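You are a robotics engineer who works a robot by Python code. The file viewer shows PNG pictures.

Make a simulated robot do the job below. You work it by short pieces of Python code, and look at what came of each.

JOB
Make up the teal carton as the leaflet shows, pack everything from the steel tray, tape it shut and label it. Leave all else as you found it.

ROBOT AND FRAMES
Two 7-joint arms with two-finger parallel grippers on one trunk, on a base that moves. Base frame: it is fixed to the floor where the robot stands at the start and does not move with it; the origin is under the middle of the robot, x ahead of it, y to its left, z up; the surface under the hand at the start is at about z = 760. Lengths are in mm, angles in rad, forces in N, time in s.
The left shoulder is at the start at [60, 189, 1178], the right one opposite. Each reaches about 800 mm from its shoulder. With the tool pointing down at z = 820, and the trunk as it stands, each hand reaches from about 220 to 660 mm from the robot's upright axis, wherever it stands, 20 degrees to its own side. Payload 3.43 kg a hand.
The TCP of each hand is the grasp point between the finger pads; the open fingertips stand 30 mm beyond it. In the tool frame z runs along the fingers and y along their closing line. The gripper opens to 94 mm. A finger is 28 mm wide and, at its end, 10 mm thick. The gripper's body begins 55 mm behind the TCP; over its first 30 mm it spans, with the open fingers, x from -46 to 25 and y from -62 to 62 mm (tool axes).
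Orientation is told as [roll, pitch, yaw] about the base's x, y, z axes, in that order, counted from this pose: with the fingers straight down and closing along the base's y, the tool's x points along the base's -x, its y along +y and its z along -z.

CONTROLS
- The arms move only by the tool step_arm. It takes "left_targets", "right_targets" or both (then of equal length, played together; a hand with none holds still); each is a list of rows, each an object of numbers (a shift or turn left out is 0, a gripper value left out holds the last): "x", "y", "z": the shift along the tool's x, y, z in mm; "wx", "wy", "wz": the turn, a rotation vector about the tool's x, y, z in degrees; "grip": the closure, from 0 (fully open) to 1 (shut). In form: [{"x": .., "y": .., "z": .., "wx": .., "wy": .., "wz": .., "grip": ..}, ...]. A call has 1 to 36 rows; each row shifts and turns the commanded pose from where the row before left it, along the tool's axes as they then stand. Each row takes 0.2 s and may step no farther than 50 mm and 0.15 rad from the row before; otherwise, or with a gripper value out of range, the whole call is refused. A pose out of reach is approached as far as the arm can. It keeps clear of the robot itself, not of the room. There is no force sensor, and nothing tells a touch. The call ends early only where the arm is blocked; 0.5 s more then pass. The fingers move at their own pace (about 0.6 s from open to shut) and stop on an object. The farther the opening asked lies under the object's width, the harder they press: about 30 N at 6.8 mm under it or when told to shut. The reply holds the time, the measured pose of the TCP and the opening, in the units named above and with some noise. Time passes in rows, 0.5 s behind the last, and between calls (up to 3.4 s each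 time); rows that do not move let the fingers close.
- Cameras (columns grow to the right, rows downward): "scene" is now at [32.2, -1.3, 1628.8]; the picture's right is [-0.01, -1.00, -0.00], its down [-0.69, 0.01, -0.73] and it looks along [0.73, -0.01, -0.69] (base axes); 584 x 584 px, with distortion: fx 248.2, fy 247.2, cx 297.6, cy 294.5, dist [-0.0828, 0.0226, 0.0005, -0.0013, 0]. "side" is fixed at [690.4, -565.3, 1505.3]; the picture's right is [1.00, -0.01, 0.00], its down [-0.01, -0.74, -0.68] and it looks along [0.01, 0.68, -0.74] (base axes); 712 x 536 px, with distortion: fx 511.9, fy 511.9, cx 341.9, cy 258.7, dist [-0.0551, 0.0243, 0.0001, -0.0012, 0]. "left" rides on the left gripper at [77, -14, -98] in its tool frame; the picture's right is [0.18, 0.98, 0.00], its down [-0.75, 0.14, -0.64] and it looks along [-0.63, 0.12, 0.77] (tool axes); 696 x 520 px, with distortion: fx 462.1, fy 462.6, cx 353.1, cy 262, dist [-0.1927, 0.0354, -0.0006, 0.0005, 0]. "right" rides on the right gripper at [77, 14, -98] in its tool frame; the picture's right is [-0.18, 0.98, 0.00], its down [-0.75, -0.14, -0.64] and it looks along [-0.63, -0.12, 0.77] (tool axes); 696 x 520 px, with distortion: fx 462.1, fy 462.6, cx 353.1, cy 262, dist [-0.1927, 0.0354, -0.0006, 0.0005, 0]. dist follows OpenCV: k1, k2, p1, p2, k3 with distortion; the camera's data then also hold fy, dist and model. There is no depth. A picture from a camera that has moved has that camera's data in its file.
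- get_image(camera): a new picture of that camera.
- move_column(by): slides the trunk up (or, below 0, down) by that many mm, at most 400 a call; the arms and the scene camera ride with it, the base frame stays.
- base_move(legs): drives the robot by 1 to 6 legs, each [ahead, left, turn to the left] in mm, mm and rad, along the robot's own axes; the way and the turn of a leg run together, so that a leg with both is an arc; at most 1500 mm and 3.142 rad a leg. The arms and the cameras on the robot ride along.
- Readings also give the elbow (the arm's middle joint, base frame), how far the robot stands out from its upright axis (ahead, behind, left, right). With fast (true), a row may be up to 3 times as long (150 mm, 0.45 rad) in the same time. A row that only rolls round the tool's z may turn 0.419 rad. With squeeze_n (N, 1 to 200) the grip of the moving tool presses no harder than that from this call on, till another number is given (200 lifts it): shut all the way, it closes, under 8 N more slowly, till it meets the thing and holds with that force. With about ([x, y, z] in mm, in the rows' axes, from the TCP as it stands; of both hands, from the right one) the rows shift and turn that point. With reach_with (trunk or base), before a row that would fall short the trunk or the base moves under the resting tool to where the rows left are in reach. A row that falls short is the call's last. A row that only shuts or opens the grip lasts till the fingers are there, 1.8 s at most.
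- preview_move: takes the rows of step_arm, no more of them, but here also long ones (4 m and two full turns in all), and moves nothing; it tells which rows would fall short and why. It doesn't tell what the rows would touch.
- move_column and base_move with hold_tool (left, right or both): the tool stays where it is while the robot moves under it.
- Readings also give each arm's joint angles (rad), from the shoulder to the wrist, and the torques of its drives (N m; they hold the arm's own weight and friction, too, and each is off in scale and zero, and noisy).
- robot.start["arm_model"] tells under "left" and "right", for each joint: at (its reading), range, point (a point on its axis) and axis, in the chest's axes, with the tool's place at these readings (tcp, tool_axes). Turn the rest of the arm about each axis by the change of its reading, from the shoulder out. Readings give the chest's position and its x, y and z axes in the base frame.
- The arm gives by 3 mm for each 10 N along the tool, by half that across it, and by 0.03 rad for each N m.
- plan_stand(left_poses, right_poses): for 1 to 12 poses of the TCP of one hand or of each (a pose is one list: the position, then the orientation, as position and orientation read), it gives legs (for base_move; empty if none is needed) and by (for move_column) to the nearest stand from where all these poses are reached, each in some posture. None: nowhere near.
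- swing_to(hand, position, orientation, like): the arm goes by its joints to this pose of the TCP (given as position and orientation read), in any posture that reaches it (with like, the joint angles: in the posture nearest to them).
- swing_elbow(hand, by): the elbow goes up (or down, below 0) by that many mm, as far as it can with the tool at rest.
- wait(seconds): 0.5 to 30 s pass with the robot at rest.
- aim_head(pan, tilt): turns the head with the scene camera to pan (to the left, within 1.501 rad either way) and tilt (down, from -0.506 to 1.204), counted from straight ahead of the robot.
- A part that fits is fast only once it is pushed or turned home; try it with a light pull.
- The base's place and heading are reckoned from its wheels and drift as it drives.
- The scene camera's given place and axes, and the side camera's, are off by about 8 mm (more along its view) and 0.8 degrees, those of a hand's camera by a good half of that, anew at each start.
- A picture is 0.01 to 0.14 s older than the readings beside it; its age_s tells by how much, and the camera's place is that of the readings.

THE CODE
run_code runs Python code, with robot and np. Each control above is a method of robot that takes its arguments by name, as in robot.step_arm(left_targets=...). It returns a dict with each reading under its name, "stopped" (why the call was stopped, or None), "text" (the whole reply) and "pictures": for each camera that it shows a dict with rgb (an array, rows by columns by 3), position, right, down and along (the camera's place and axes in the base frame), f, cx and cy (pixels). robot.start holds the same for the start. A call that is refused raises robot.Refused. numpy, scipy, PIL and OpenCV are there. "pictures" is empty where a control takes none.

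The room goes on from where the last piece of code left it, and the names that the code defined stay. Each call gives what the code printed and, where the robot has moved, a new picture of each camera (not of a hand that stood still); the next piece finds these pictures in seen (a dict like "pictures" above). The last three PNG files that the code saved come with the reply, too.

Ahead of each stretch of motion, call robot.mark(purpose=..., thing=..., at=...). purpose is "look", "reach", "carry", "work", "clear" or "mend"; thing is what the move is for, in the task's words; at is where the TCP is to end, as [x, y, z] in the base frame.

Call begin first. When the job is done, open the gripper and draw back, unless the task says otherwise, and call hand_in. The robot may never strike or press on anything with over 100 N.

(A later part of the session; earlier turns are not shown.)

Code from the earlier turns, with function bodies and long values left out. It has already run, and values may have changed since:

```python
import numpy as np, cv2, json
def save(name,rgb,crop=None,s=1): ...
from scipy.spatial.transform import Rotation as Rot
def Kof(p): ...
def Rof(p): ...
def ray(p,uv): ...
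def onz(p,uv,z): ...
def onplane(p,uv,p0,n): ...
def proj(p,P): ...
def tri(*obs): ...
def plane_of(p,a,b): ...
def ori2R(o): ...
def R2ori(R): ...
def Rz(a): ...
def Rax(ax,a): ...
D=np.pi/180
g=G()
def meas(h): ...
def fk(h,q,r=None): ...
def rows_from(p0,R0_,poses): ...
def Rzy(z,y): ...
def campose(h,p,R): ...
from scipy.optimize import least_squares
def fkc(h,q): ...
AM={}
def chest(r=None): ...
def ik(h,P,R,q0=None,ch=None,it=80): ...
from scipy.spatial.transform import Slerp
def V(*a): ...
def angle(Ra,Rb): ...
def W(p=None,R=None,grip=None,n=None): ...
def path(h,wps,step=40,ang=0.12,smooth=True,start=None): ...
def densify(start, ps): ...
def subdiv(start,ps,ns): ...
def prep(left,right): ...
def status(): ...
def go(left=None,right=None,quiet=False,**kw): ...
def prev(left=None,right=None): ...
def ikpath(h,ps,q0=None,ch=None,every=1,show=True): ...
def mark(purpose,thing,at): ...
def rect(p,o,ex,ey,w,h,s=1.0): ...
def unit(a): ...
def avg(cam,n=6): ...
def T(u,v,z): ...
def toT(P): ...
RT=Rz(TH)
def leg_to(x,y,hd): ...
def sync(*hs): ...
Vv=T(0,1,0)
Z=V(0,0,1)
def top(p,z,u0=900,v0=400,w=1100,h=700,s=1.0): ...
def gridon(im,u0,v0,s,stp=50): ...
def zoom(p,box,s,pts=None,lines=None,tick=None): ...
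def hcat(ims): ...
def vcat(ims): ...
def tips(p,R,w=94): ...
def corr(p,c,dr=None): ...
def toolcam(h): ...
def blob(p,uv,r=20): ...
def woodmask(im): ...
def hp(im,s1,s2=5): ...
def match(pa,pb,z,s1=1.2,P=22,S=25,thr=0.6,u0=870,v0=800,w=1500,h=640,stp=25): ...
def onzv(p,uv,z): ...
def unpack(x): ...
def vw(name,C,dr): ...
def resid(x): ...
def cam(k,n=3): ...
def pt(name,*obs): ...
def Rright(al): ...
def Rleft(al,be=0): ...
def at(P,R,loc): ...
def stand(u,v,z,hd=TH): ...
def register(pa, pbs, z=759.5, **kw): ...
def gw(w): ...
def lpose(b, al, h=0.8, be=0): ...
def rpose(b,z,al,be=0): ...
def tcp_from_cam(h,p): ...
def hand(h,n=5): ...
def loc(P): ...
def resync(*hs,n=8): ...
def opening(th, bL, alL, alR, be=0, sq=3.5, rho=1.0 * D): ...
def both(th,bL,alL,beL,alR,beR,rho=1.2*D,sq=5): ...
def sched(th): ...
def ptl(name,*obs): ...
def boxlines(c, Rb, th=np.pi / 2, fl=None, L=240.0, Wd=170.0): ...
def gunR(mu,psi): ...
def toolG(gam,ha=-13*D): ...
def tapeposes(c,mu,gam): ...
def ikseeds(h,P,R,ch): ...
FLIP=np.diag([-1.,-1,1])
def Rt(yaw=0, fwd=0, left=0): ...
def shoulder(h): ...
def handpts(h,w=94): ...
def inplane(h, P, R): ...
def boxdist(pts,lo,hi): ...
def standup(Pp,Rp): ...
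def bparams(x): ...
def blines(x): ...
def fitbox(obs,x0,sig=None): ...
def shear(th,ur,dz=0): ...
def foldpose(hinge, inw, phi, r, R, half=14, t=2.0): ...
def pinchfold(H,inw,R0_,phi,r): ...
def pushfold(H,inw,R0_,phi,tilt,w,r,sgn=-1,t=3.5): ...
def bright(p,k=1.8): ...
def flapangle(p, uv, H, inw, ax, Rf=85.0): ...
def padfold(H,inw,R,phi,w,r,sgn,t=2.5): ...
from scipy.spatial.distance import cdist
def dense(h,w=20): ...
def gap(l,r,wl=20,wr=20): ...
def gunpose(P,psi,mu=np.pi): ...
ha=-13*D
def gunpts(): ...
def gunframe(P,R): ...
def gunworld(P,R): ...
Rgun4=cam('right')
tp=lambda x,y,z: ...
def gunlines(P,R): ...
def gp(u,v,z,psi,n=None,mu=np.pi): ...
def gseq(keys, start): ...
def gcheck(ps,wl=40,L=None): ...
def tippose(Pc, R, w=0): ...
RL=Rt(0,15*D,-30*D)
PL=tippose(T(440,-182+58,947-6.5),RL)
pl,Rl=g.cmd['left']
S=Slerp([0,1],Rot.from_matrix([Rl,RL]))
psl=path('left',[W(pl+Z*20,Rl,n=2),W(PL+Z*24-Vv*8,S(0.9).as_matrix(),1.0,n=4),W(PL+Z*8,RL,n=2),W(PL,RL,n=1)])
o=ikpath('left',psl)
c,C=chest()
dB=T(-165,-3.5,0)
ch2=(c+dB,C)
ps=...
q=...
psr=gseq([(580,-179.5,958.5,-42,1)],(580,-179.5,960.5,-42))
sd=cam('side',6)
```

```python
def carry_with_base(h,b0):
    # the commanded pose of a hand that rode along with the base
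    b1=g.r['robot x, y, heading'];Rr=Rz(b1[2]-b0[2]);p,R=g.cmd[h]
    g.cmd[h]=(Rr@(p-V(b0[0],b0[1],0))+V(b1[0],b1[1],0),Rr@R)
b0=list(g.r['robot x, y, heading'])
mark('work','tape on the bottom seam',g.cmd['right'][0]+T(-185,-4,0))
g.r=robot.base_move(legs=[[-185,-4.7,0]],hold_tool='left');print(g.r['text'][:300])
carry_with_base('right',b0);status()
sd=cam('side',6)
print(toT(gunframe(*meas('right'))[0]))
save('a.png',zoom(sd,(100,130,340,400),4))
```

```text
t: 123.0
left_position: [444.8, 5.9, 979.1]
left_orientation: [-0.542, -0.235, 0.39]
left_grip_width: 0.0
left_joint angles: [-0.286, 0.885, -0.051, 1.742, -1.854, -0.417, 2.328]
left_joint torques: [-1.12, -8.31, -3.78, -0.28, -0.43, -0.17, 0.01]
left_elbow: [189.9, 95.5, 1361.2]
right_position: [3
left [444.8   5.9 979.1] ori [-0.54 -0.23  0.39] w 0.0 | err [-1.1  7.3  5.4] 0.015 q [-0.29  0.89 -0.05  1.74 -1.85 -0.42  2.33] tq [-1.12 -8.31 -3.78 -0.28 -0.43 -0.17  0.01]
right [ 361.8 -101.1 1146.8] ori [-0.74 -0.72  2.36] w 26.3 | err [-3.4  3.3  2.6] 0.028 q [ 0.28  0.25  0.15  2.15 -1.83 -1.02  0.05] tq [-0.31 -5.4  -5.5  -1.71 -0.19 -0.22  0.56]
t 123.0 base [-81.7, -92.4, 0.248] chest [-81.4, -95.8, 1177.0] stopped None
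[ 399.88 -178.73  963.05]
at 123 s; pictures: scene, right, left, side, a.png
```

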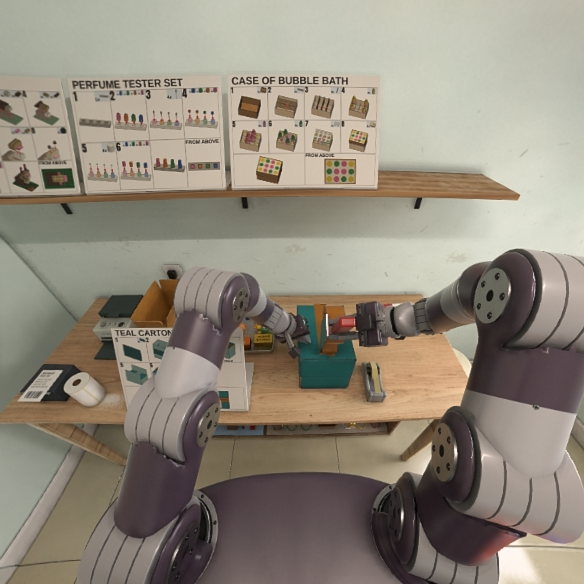

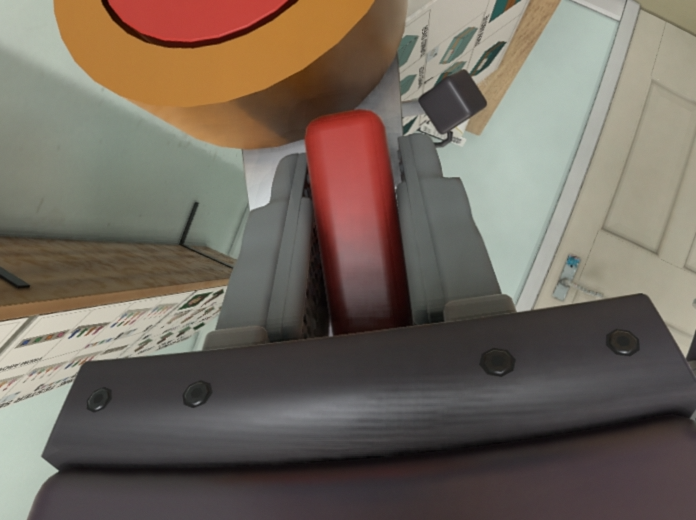

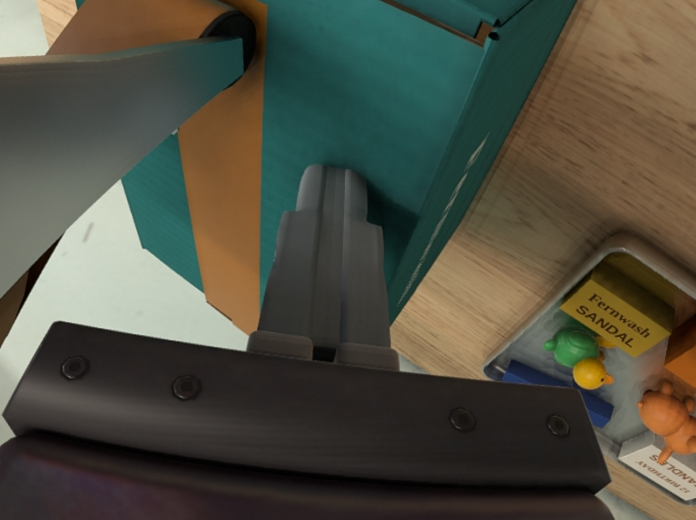

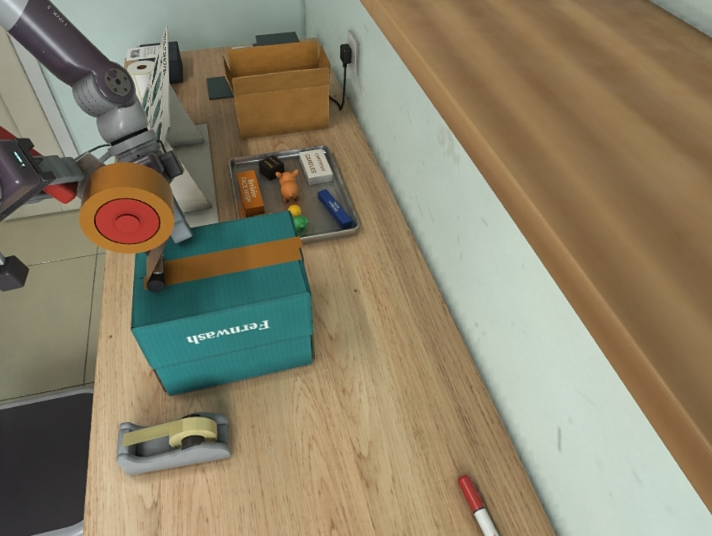

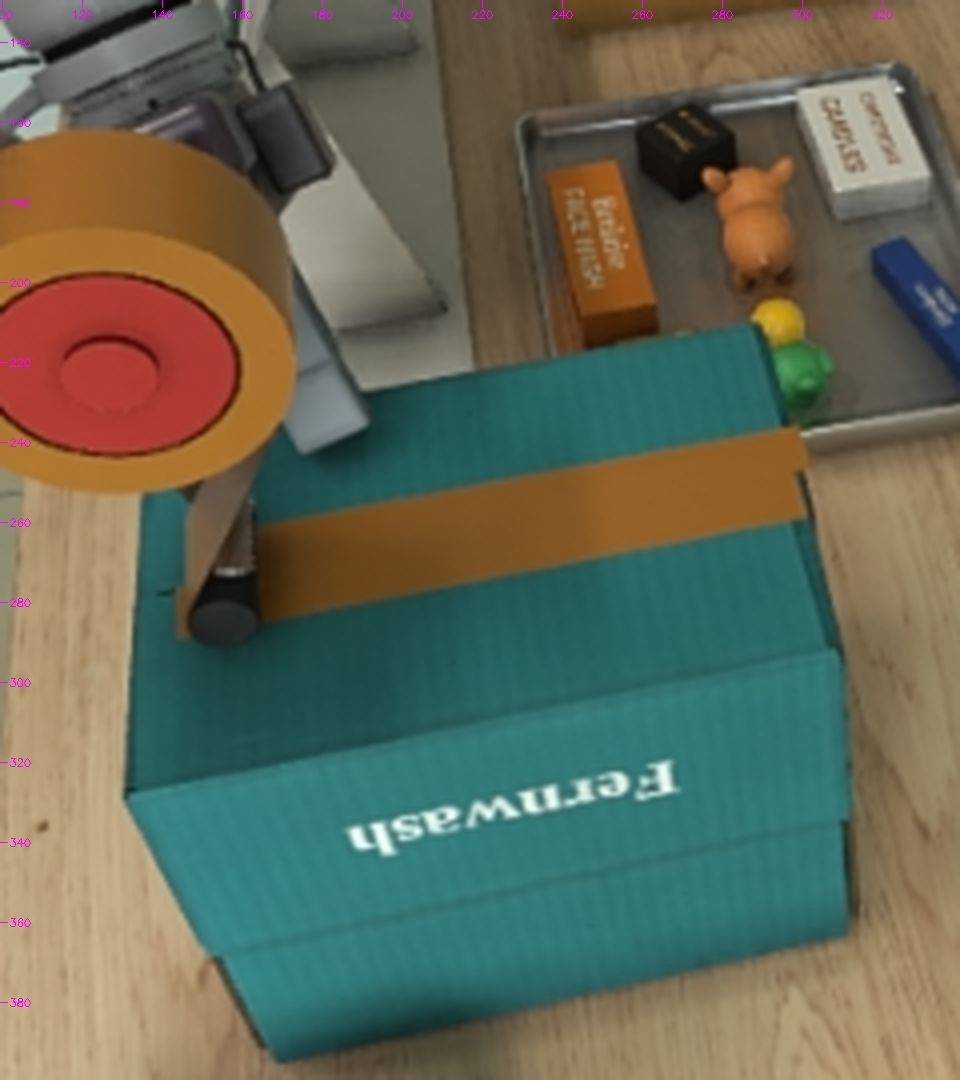

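```python
sc=cam('scene',6);ll=cam('left')
print('cap',toT(onz(sd,(155.3,284.6),961)).round(1))
for uv in[(138.7,278),(131.5,328.3),(308.5,291.7),(288,210)]: print(uv,toT(onz(sd,uv,948)).round(1))
print(toT(onz(sd,(168.5,394.5),760)).round(1),toT(onz(sd,(311.5,363),760)).round(1))
save('a.png',zoom(sd,(120,240,190,340),10,lines=gunlines(*meas('right'))[:2]))
save('b.png',zoom(sc,(280,295,370,400),9,lines=gunlines(*meas('right'))[:2]))
save('c.png',zoom(ll,(150,0,560,260),2.5))
```

```text
cap [ 399.6 -208.4  961. ]
(138.7, 278) [ 373.  -178.4  948. ]
(131.5, 328.3) [ 365.3 -265.9  948. ]
(308.5, 291.7) [ 604.4 -259.5  948. ]
(288, 210) [605.6 -86.1 948. ]
[ 368.2 -263.8  760. ] [ 601.7 -260.2  760. ]
at 123 s; pictures: a.png, b.png, c.png
```

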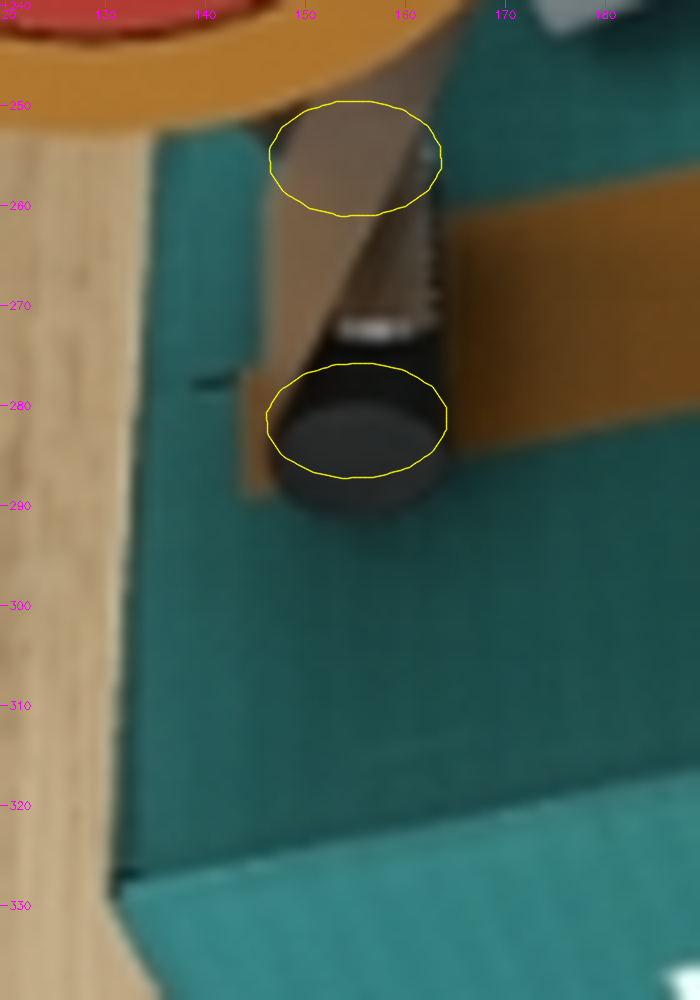

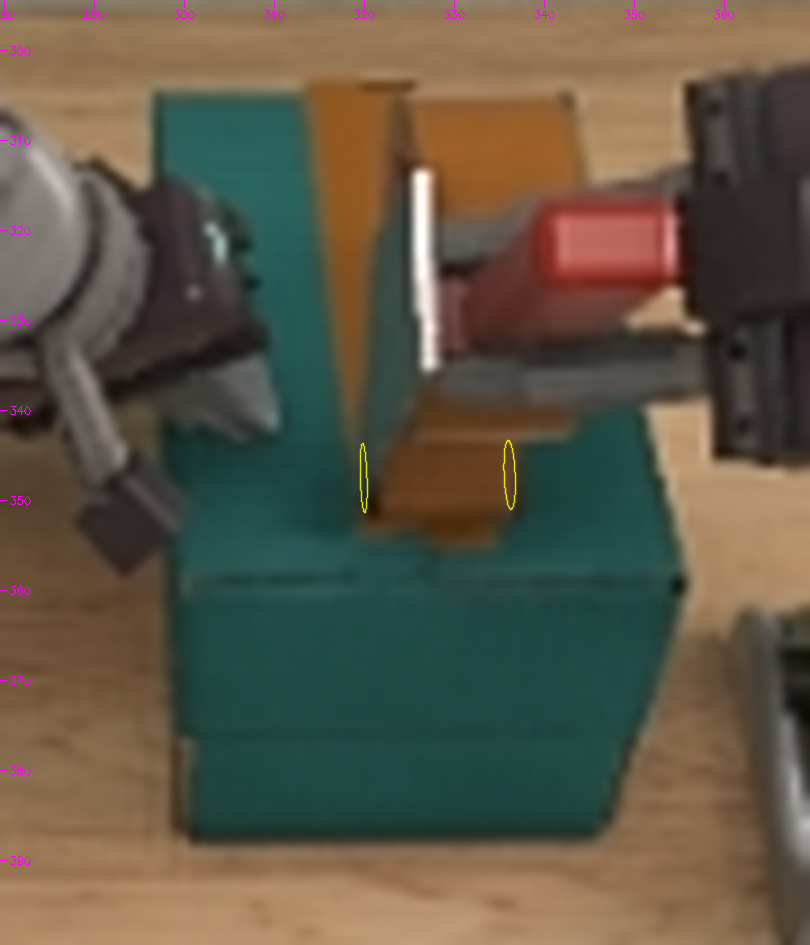

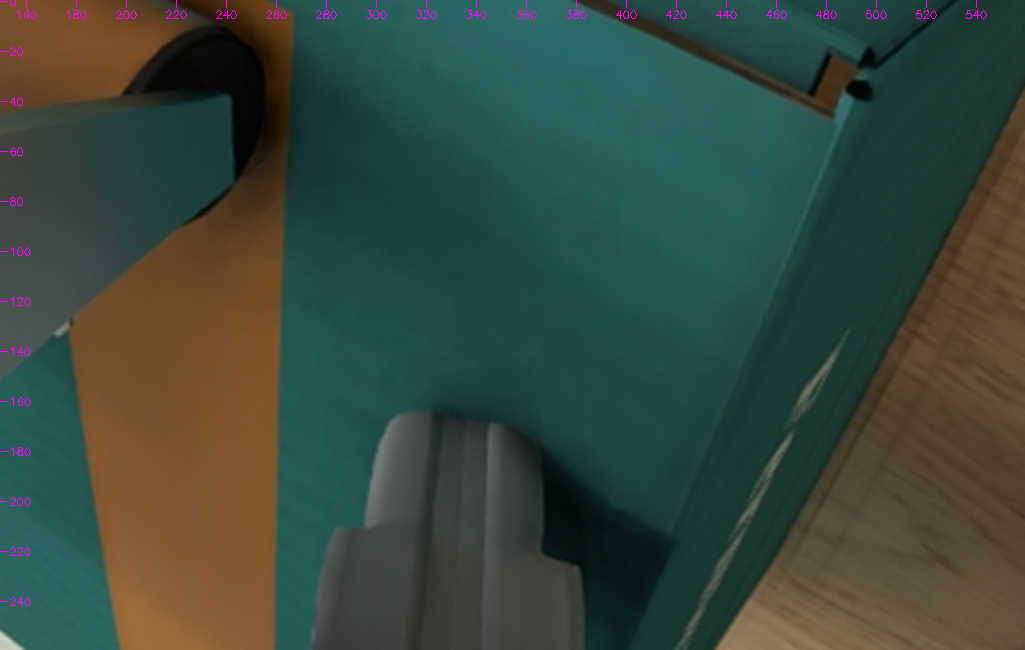

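```python
g.cmd['right']=(meas('right')[0]-V(0.7,1.4,1.7),g.cmd['right'][1])
g.cmd['left']=(meas('left')[0]-V(1.0,2.4,4.0),Rz(0.008)@g.cmd['left'][1])
o,Rg=gunframe(*g.cmd['right']);print(toT(o),angle(g.cmd['right'][1],gp(0,0,0,-42)[1]))
s0=list(toT(o))+[-42]
z0=s0[2];v0=s0[1]
ps=gseq([(372,v0,z0,-54,3),(360,v0,z0-3,-59,1),(355,v0,z0-11,-63,1),(355,v0,938,-64,1),(355,v0,880,-64,4)],s0)
gcheck(ps,0);prev(right=ps)
pl,Rl=g.cmd['left']
mark('work','tape on the bottom seam',ps[-1][0])
go(right=ps,left=[(pl-Z*2.5,Rl,None)])
sd=cam('side',6);sc=cam('scene',6)
print(toT(gunframe(*meas('right'))[0]))
save('a.png',zoom(sd,(60,200,220,400),5))
save('b.png',zoom(sc,(280,295,370,400),9))
```

```text
[ 393.72 -179.05  959.42] 0.007000000000000022
roller [ 386. -179.  959.] zmax 1316.0 wrist [ 233. -344. 1250.] gap 85 gunL 35.0 [ 0.3  0.2  0.2  2.2 -1.8 -1.  -0.1] 0.0
roller [ 379. -179.  959.] zmax 1305.0 wrist [ 206. -344. 1239.] gap 86 gunL 33.0 [ 0.3  0.1  0.2  2.3 -1.7 -1.  -0.3] 0.0
roller [ 372. -179.  959.] zmax 1292.0 wrist [ 180. -344. 1226.] gap 91 gunL 33.0 [ 0.4  0.1  0.3  2.4 -1.6 -1.  -0.4] 0.0
roller [ 360. -179.  956.] zmax 1270.0 wrist [ 145. -344. 1206.] gap 95 gunL 40.0 [ 0.4  0.1  0.4  2.5 -1.5 -1.1 -0.7] 0.0
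roller [ 355. -179.  948.] zmax 1246.0 wrist [ 124. -344. 1182.] gap 96 gunL 46.0 [ 0.5  0.1  0.5  2.5 -1.5 -1.1 -0.9] 0.0
roller [ 355. -179.  938.] zmax 1231.0 wrist [ 120. -344. 1167.] gap 94 gunL 45.0 [ 0.5  0.1  0.5  2.5 -1.5 -1.2 -1. ] 0.0
roller [ 355. -179.  923.] zmax 1216.0 wrist [ 120. -344. 1153.] gap 91 gunL 45.0 [ 0.5  0.2  0.6  2.4 -1.4 -1.2 -1.1] 0.0
roller [ 355. -179.  909.] zmax 1202.0 wrist [ 120. -344. 1138.] gap 89 gunL 46.0 [ 0.5  0.2  0.6  2.4 -1.4 -1.2 -1.1] 0.0
roller [ 355. -179.  894.] zmax 1187.0 wrist [ 120. -344. 1124.] gap 86 gunL 49.0 [ 0.5  0.3  0.7  2.4 -1.4 -1.2 -1.2] 0.0
roller [ 355. -179.  880.] zmax 1173.0 wrist [ 120. -344. 1109.] gap 86 gunL 53.0 [ 0.5  0.3  0.7  2.3 -1.4 -1.2 -1.2] 0.0
10 rows: every row is in reach
left [444.8   5.8 979.6] ori [-0.55 -0.23  0.39] w 0.0 | err [1.  2.3 7. ] 0.013 q [-0.28  0.92 -0.13  1.78 -1.84 -0.42  2.32] tq [-0.37 -9.94 -4.79 -1.06 -0.34  0.21  0.  ]
right [ 266.6 -125.2 1028.2] ori [-1.16 -0.43  2.6 ] w 40.4 | err [5.9 1.9 1.6] 0.099 q [ 0.48  0.18  0.91  2.2  -1.38 -1.23 -1.27] tq [ 0.35 -3.93 -3.81  1.64  0.66  1.53  1.59]
t 125.5 base [-81.5, -92.4, 0.248] chest [-81.8, -95.0, 1176.6] stopped None
[ 374.89 -178.87  895.34]
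at 125 s; pictures: scene, right, side, a.png, b.png
```

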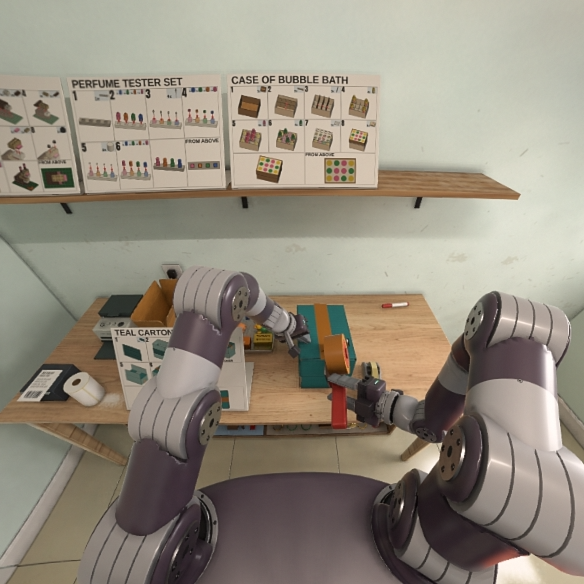

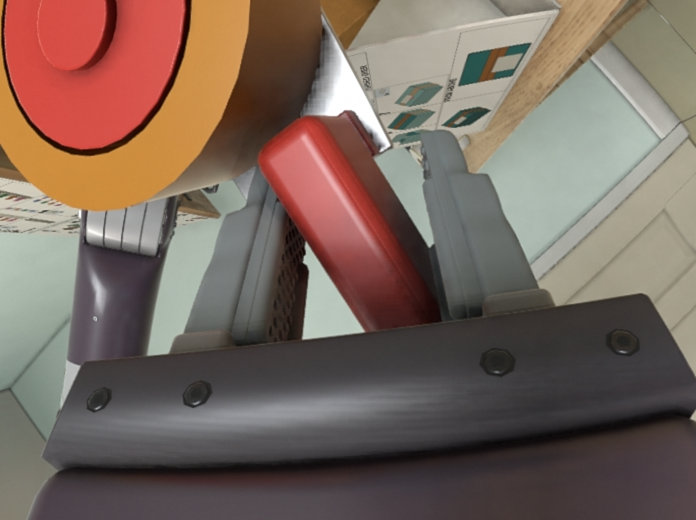

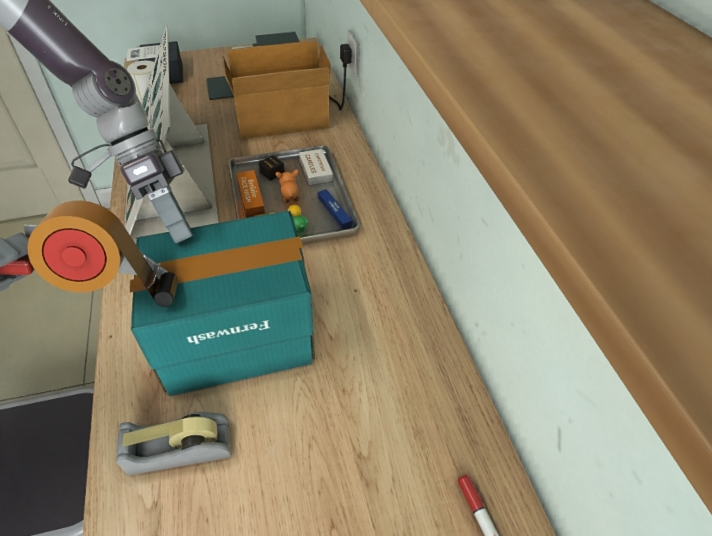

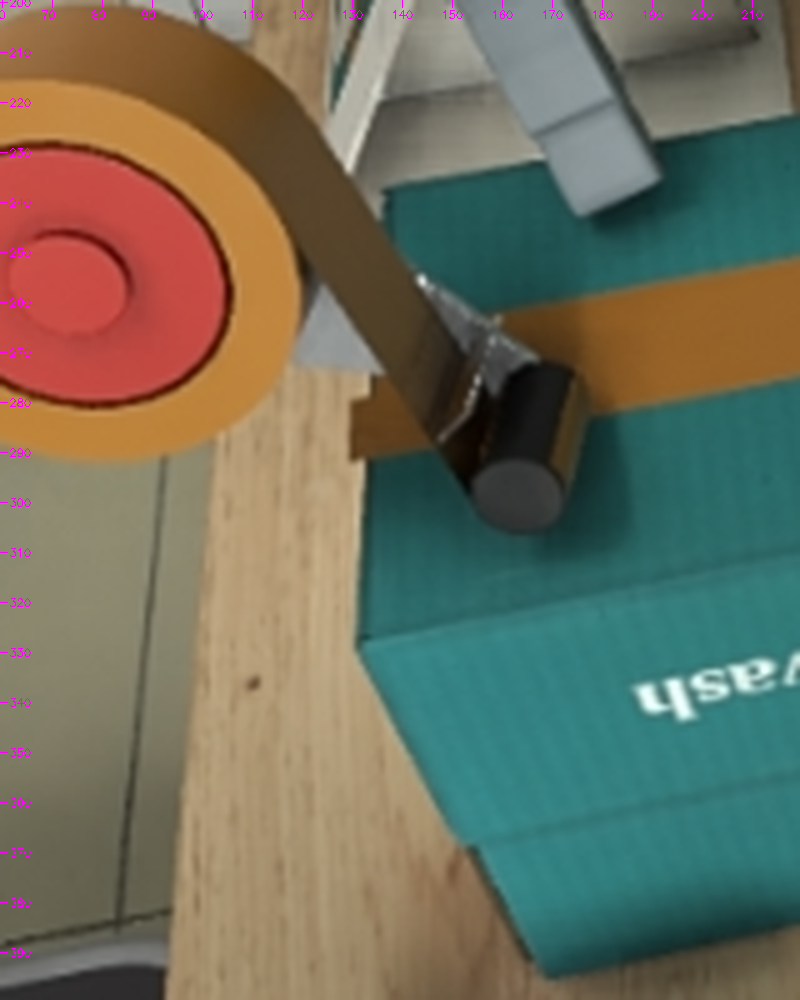

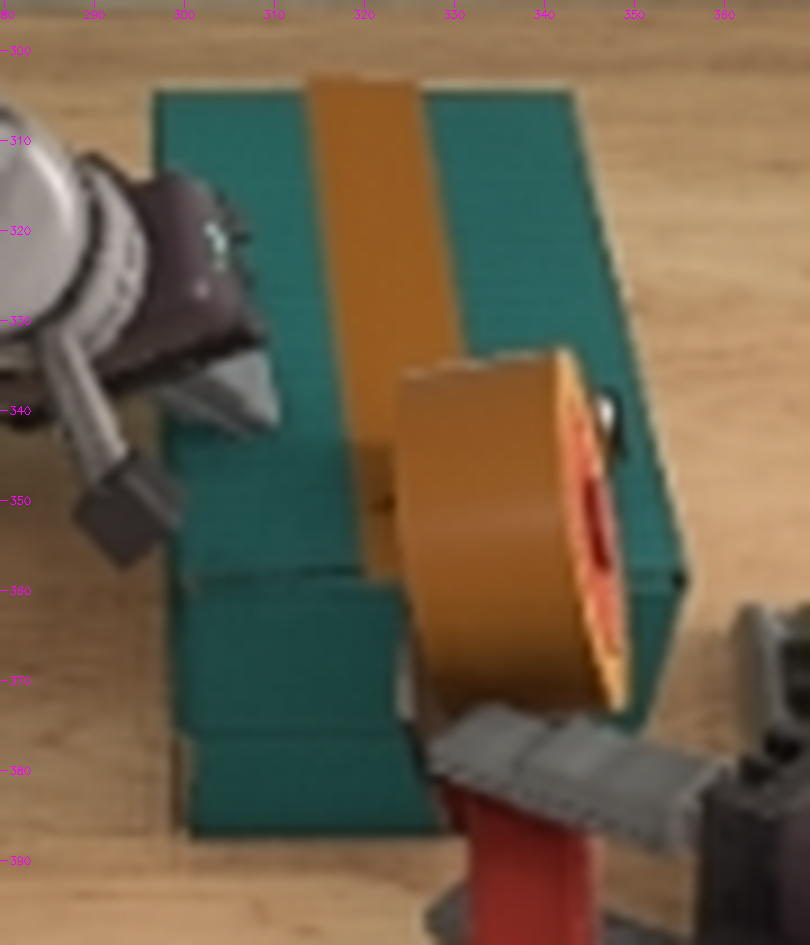

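```python
save('c.png',zoom(sd,(135,245,190,315),12))
ps=gseq([(358,v0,915,-62,2),(385,v0,963,-48,4)],(355,v0,880,-64))
mark('mend','tape gun',ps[-1][0])
go(right=ps)
sd=cam('side',6);sc=cam('scene',6);rr=cam('right')
print(toT(gunframe(*meas('right'))[0]))
save('a.png',zoom(sd,(60,180,220,380),5,lines=gunlines(*meas('right'))))
save('b.png',hcat([Rgun4['rgb'],rr['rgb']]))
```

```text
left [445.    5.7 979.3] ori [-0.55 -0.23  0.39] w 0.0 | err [1.2 2.2 6.7] 0.009 q [-0.28  0.92 -0.13  1.79 -1.85 -0.42  2.32] tq [  0.12 -10.43  -4.9   -1.79  -0.16   0.51  -0.06]
right [ 337.3 -110.5 1136.7] ori [-0.84 -0.67  2.42] w 26.3 | err [ 3.3 -1.7 -3.8] 0.016 q [ 0.32  0.09  0.34  2.2  -1.74 -1.02 -0.16] tq [ 0.36 -8.74 -9.18 -4.27  1.09 -1.69 -0.2 ]
t 127.0 base [-81.5, -92.4, 0.248] chest [-80.0, -94.7, 1176.3] stopped None
[ 390.53 -182.44  960.52]
at 127 s; pictures: scene, right, side, c.png, a.png, b.png
```

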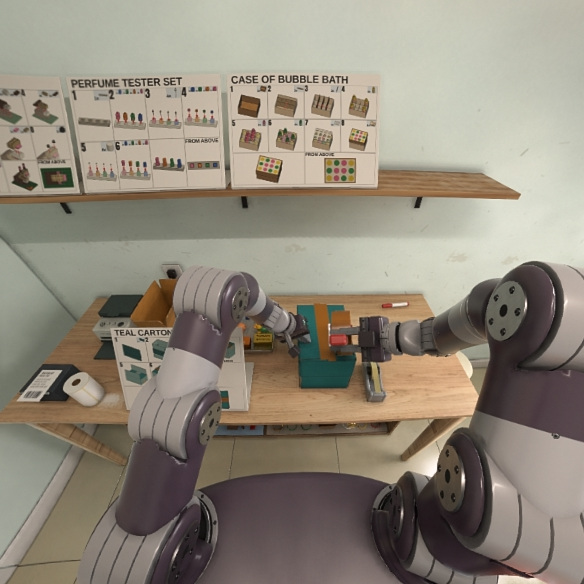

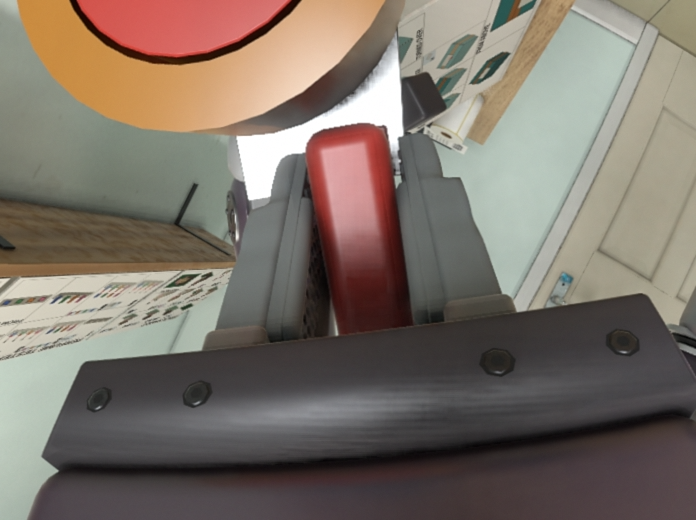

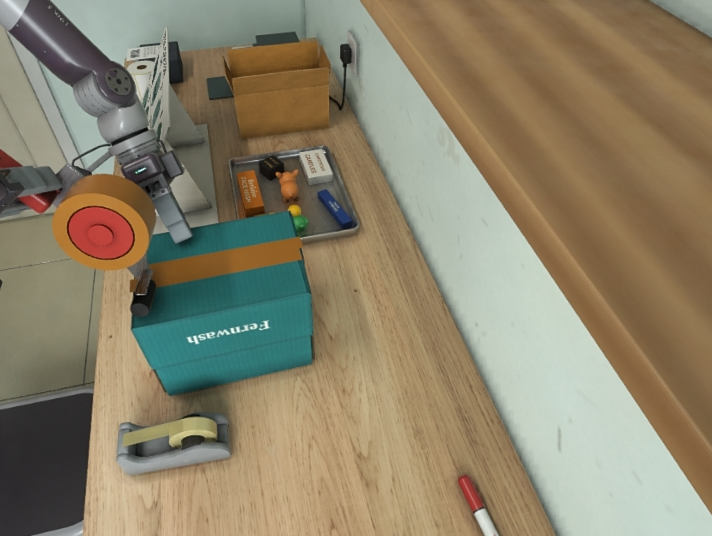

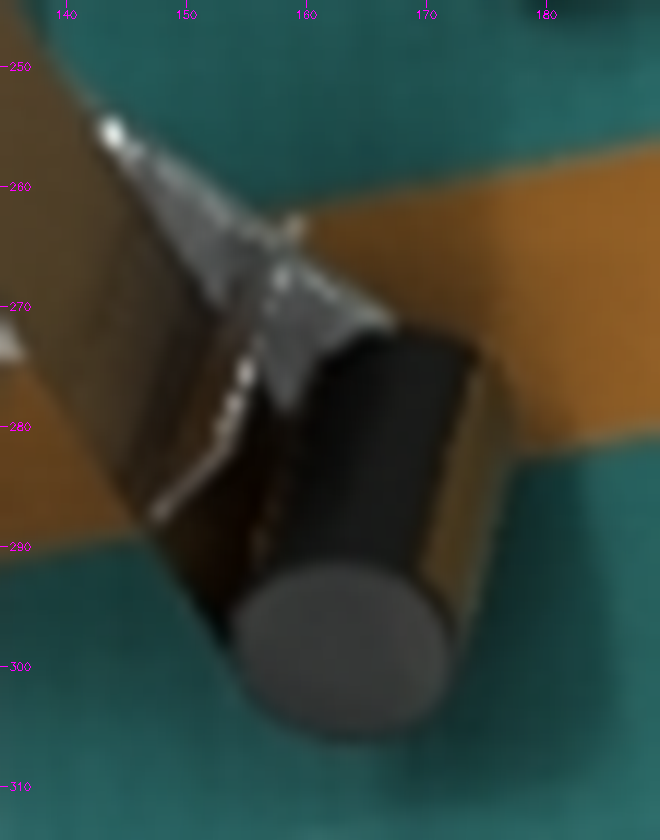

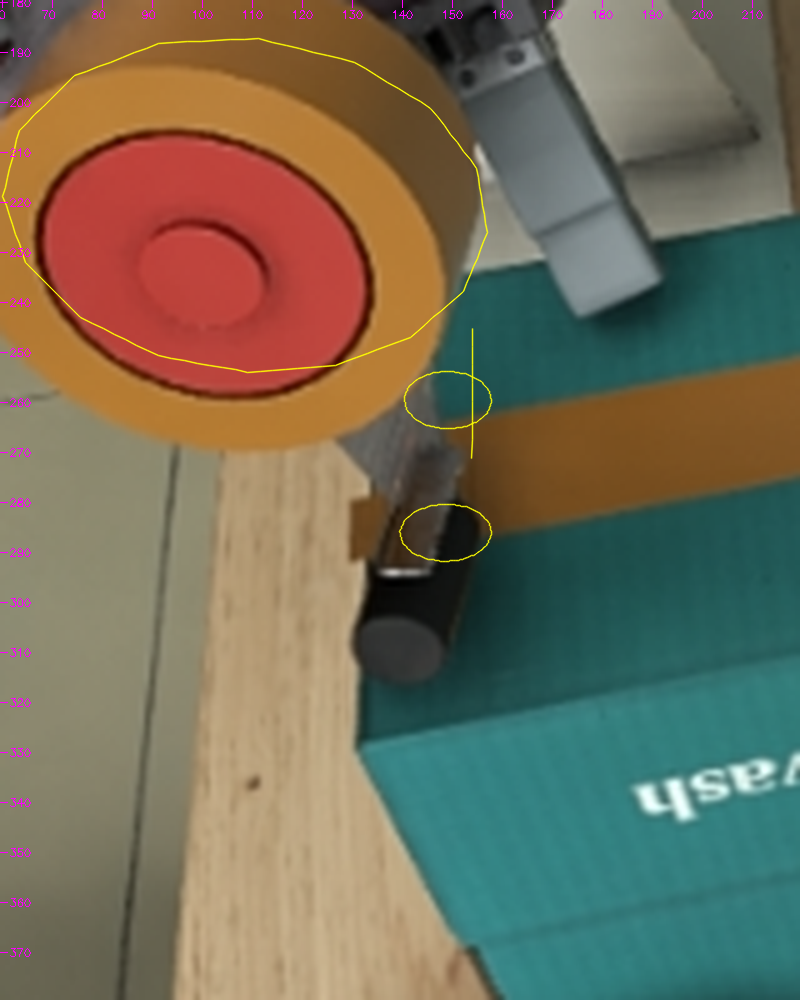

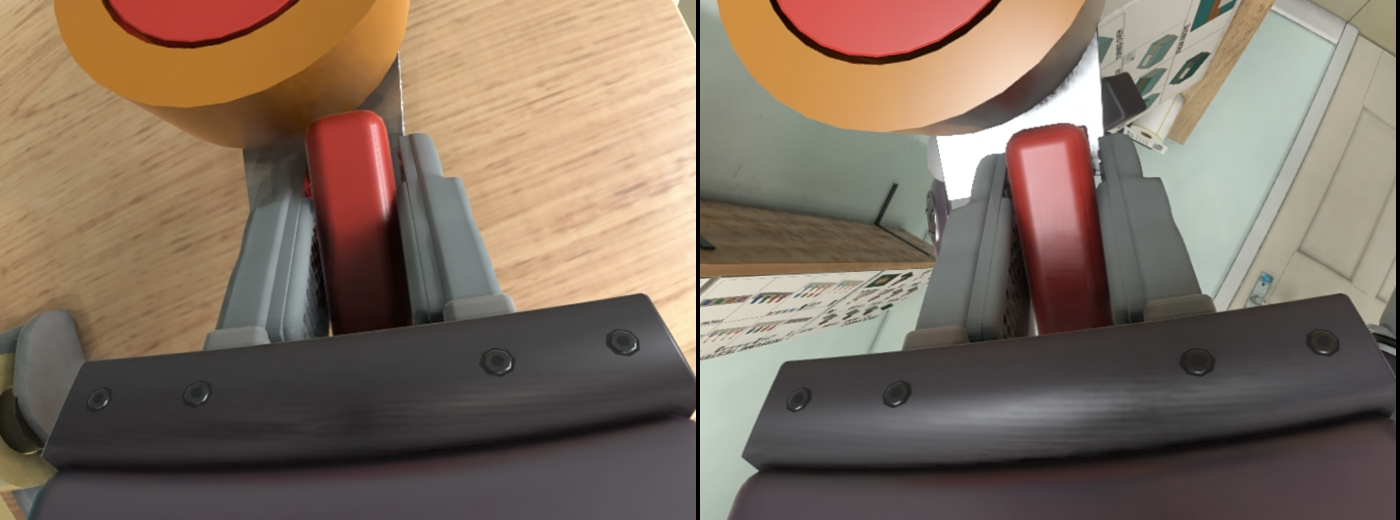

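```python
def redmask(p):
    a=p['rgb'].astype(float);return ((a[...,0]>1.9*a[...,1])&(a[...,0]>100)&(a[...,2]>0.6*a[...,1])).astype(np.uint8)
def hubedge(p,seed):
    m=redmask(p);m=cv2.morphologyEx(m,cv2.MORPH_CLOSE,np.ones((3,3),np.uint8));n,lab=cv2.connectedComponents(m)
    k=(lab==lab[seed[1],seed[0]]).astype(np.uint8);c=max(cv2.findContours(k,cv2.RETR_EXTERNAL,cv2.CHAIN_APPROX_NONE)[0],key=len)[:,0].astype(float)
    return c[c[:,1]>2]
def inhand(x):
    # gun frame in the tool frame: x=(turn about tool y, shift x, shift z)
    Rt0=(toolG(GAM0,ha)@FLIP).T;o0=-Rt0@tcpG0;Rr=Rax((0,1,0),x[0]*D)
    return Rr@o0+V(x[1],0,x[2]),Rr@Rt0
GAM0,tcpG0=40*D,V(-183.71,73.47,7.5)
def gworld(x,P,R):
    o,Rg=inhand(x);return P+R@o,R@Rg
def circres(p,uv,o,Rg,c,r):
    n=Rg[:,2];cc=o+Rg@c
    X=np.array([onplane(p,q,cc,n) for q in uv]);return np.linalg.norm(X-cc,axis=1)-r
# reference: hub circle in the gun frame from the picture before the slip
P4,R4_=tcp_from_cam(Rgun4,'right') if False else (None,None)
save('a.png',zoom(sd,(110,250,180,330),12))
save('b.png',zoom(sc,(295,295,385,400),9))
ll=cam('left');save('c.png',ll['rgb'],s=1.4)
```

```text
at 127 s; pictures: a.png, b.png, c.png
```

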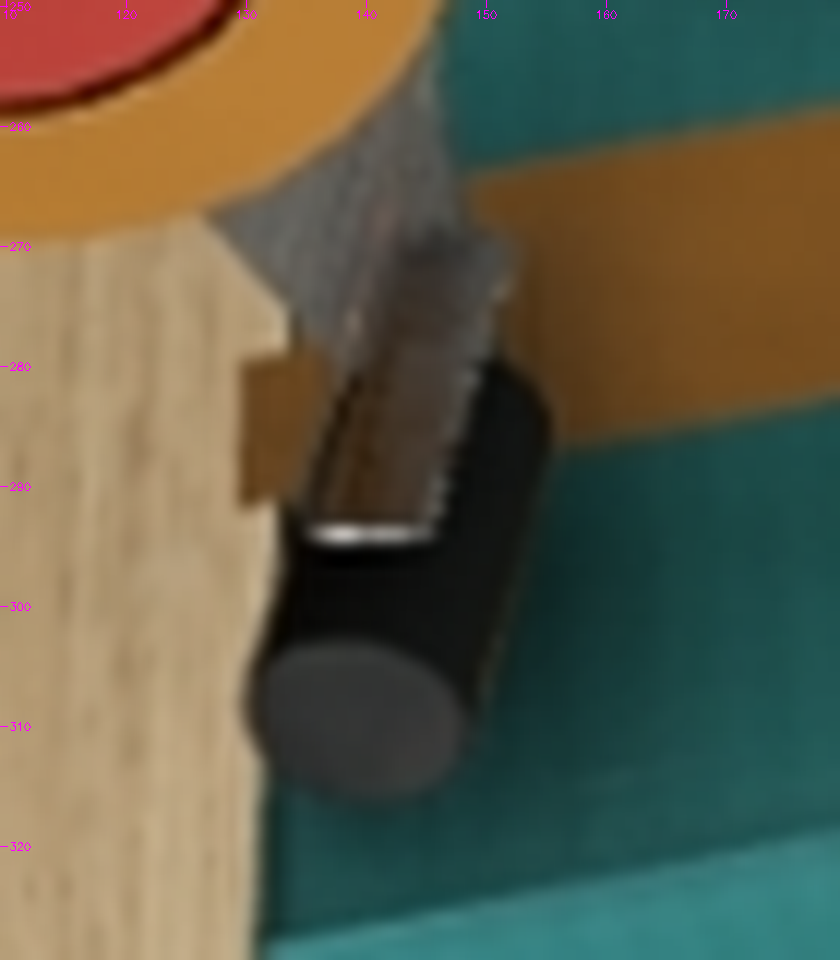

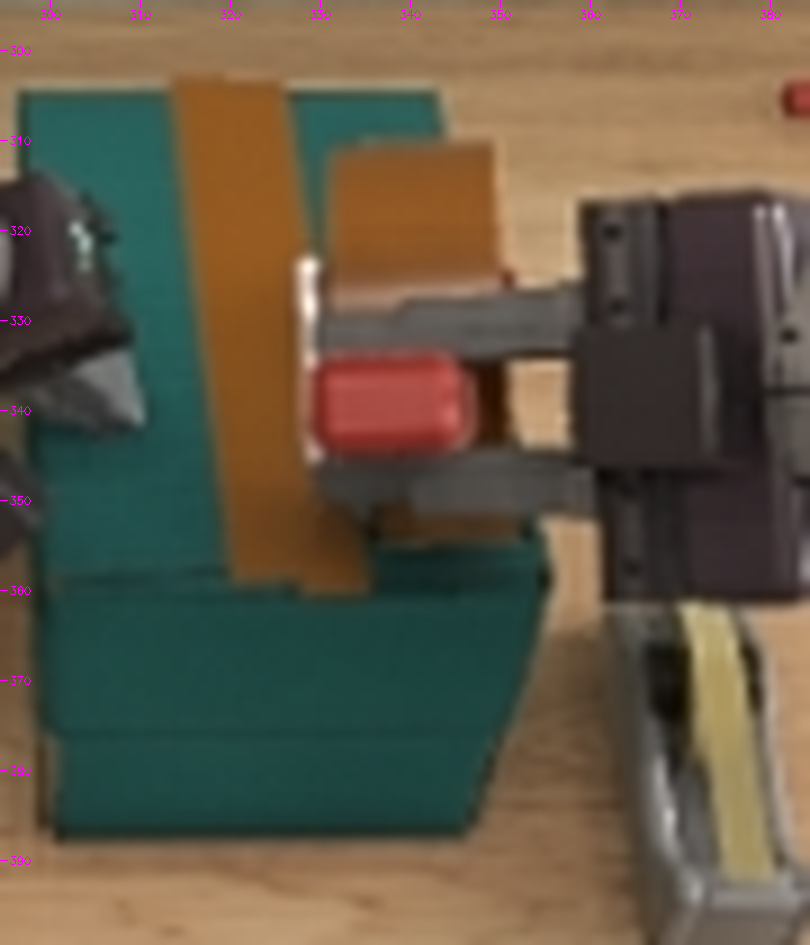

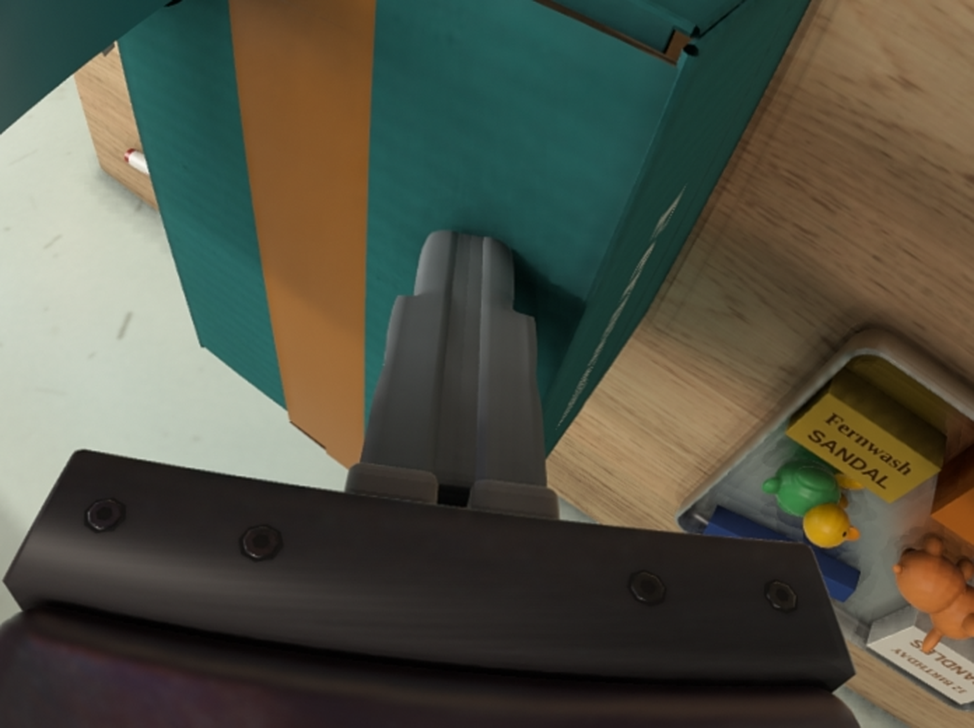

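```python
def handview(p,P,R):
    # the picture's camera in the tool frame
    q=dict(p);q['position']=R.T@(p['position']-P)
    for k in('right','down','along'): q[k]=R.T@p[k]
    return q
P,R=meas('right');hv=handview(rr,P,R);hv0=dict(hv);hv0['rgb']=Rgun4['rgb']
e0=hubedge(hv0,(200,15))[::6];e1=hubedge(hv,(180,25))[::6]
es=hubedge(sd,(80,230))[::5]
def fitgun(e1,es=None,cap=None,sd=None,x0=(10,0,0)):
    def f(y):
        x=y[:3];c=V(*y[3:6]);r=y[6]
        res=list(circres(hv0,e0,*inhand((0,0,0)),c,r)/0.3)+list(circres(hv,e1,*inhand(x),c,r)/0.3)
        res+=list((c-V(-90.5,83,25.5))/2)+[(r-36.5)/0.7]
        if es is not None:
            o,Rg=gworld(x,P,R);o=o+y[7:10]
            res+=list(circres(sd,es,o,Rg,c,r-0.7)/1.0)+list((proj(sd,o+Rg@V(0,0,27))[0]-cap)/0.5)
        res+=list(y[7:10]/2.5)
        # the handle's front top edge
        for p_,uv,xx in((hv0,(346,113),(0,0,0)),(hv,(348,126),x)):
            o,Rg=inhand(xx);res.append((proj(p_,o+Rg@V(-153.5+y[10],66.5,14+y[11]))[0][1]-uv[1])/1.5)
        res+=[y[10]/2,y[11]/2]
        return np.array(res)
    s=least_squares(f,np.r_[x0,-90.5,83,25.5,36.5,0,0,0,0,0],loss='soft_l1');print(s.x.round(1),np.abs(s.fun).max().round(1));return s.x
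y=fitgun(e1,es,(139.5,309.5),sd);y2=fitgun(e1)
o,Rg=gworld(y[:3],P,R);print(toT(o),RT.T@Rg)
```

```text
[ 14.1  -3.7   0.9 -89.6  79.2  24.9  35.9   0.   -2.6  -0.1   0.8  -0. ] 13.8
[ 11.6  -2.5  -1.5 -92.9  78.9  28.   34.5   0.    0.    0.    0.5   0.6] 13.4
[ 386.62 -227.19  965.82] [[ 0.74  0.66 -0.15]
 [-0.24  0.05 -0.97]
 [-0.63  0.75  0.2 ]]
at 127 s; pictures: none, as the robot has not moved
```

```python
def setgun(x):
    global GX;GX=np.array(x,float)
def gunframe(P,R): return gworld(GX,P,R)
def gunpose(P,psi,mu=np.pi):
    Rg,m,n=gunR(mu,psi);o,Rt_=inhand(GX);R=Rg@Rt_.T;return P-R@o,R
setgun(y[:3])
o,Rt_=inhand(GX);print('tcp in gun',-Rt_.T@o,'tool z in gun',Rt_.T[:,2])
ci=lambda o,Rg,c,r:[o+Rg@(c+V(r*np.cos(a),r*np.sin(a),0)) for a in np.linspace(0,6.284,41)]
save('a.png',hcat([zoom(hv0,(0,0,450,200),1.6,lines=[ci(*inhand((0,0,0)),y[3:6],y[6]),ci(*inhand((0,0,0)),y[3:6],54)]),zoom(hv,(0,0,450,200),1.6,lines=[ci(*inhand(GX),y[3:6],y[6]),ci(*inhand(GX),y[3:6],54)])]))
save('b.png',zoom(sd,(40,170,200,340),5,lines=gunlines(*meas('right'))))
```

```text
tcp in gun [-180.81   72.8     9.91] tool z in gun [ 0.43 -0.1  -0.9 ]
at 127 s; pictures: a.png, b.png
```

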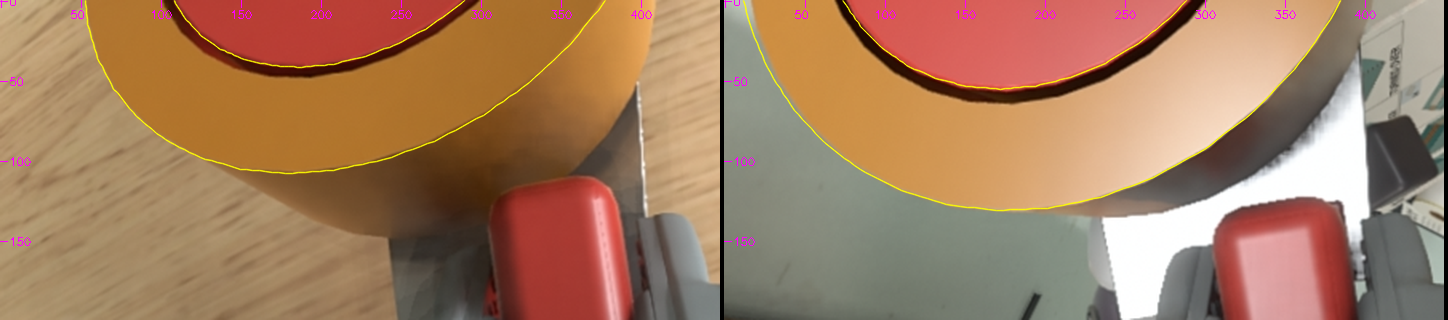

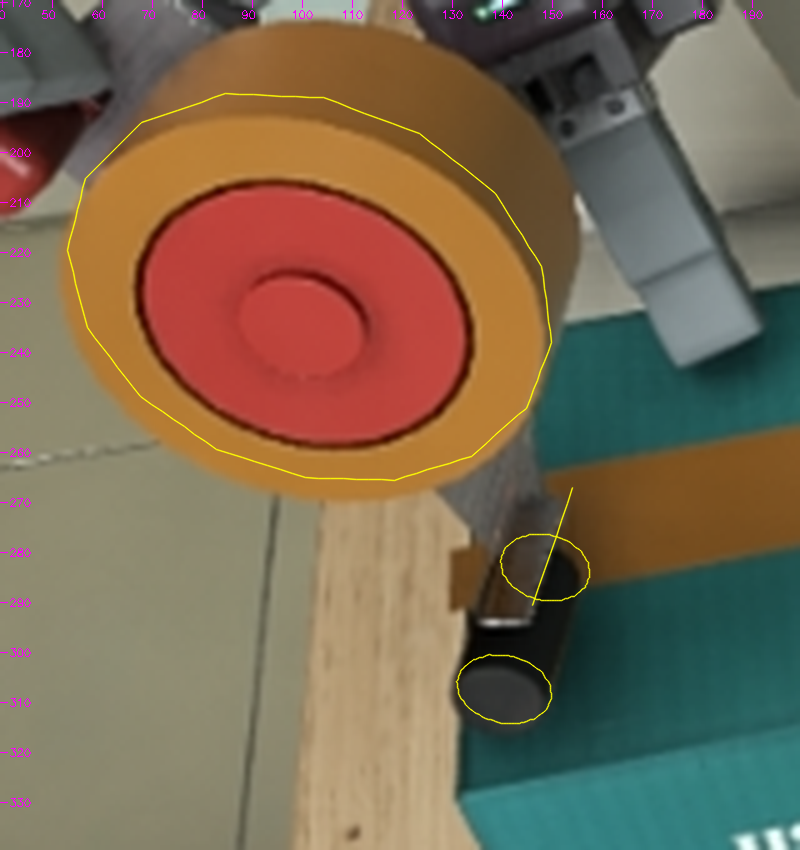

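```python
om,Rgm=gunframe(*meas('right'));oc,_=gunframe(*g.cmd['right']);OFF=toT(om)-toT(oc);print('offset',OFF)
OFF=V(4.0,-3.0,-2.5)
def gp(u,v,z,psi,n=None,mu=np.pi):
    P,R=gunpose(T(u,v,z)-RT@OFF,psi*D,mu); return (P,R,None)
vs=-177.5
a=gp(405,vs,966,-45);p0,R0_=g.cmd['right']
S=Slerp([0,1],Rot.from_matrix([R0_,a[1]]));o_,Rt_=inhand(GX)
ps=[]
for f,dz in((0.33,3),(0.67,3),(1,0)):
    Rk=S(f).as_matrix();ok_=oc+(gunframe(a[0],a[1])[0]-oc)*f+Z*dz;ps.append((ok_-Rk@o_,Rk,None))
ps+=gseq([(402,vs,959.5,-46,1),(364,vs,959.5,-52,3),(353,vs,958,-56,1),(347,vs,950,-60,1),(348,vs,939,-63,1)],(405,vs,966,-45))
gcheck(ps,0);prev(right=ps)
```

```text
offset [ 5.27 -3.36 -2.4 ]
roller [ 388. -208.  971.] zmax 1310.0 wrist [ 239. -353. 1245.] gap 88 gunL 52.0 [ 0.3  0.2  0.3  2.1 -1.8 -1.1 -0.1] 0.0
roller [ 395. -191.  971.] zmax 1300.0 wrist [ 258. -362. 1237.] gap 90 gunL 40.0 [ 0.3  0.2  0.3  2.1 -1.8 -1.2 -0.1] 0.0
roller [ 401. -174.  969.] zmax 1286.0 wrist [ 277. -369. 1224.] gap 90 gunL 25.0 [ 0.3  0.3  0.3  2.  -1.8 -1.3 -0. ] 0.0
roller [ 398. -174.  962.] zmax 1277.0 wrist [ 270. -369. 1215.] gap 85 gunL 26.0 [ 0.3  0.3  0.3  2.  -1.8 -1.3 -0.1] 0.0
roller [ 385. -174.  962.] zmax 1272.0 wrist [ 248. -369. 1210.] gap 85 gunL 29.0 [ 0.4  0.3  0.4  2.1 -1.8 -1.3 -0.2] 0.0
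roller [ 373. -174.  962.] zmax 1267.0 wrist [ 227. -369. 1206.] gap 88 gunL 29.0 [ 0.4  0.2  0.4  2.1 -1.8 -1.3 -0.3] 0.0
roller [ 360. -174.  962.] zmax 1262.0 wrist [ 206. -369. 1200.] gap 94 gunL 31.0 [ 0.4  0.2  0.4  2.2 -1.8 -1.3 -0.4] 0.0
roller [ 349. -174.  960.] zmax 1249.0 wrist [ 179. -369. 1187.] gap 96 gunL 41.0 [ 0.5  0.2  0.5  2.3 -1.8 -1.3 -0.6] 0.0
roller [ 343. -174.  952.] zmax 1228.0 wrist [ 157. -369. 1167.] gap 97 gunL 49.0 [ 0.5  0.2  0.6  2.3 -1.8 -1.3 -0.7] 0.0
roller [ 344. -174.  942.] zmax 1207.0 wrist [ 147. -369. 1146.] gap 96 gunL 49.0 [ 0.5  0.2  0.6  2.3 -1.7 -1.3 -0.9] 0.0
10 rows: every row is in reach
at 127 s; pictures: scene, side
```

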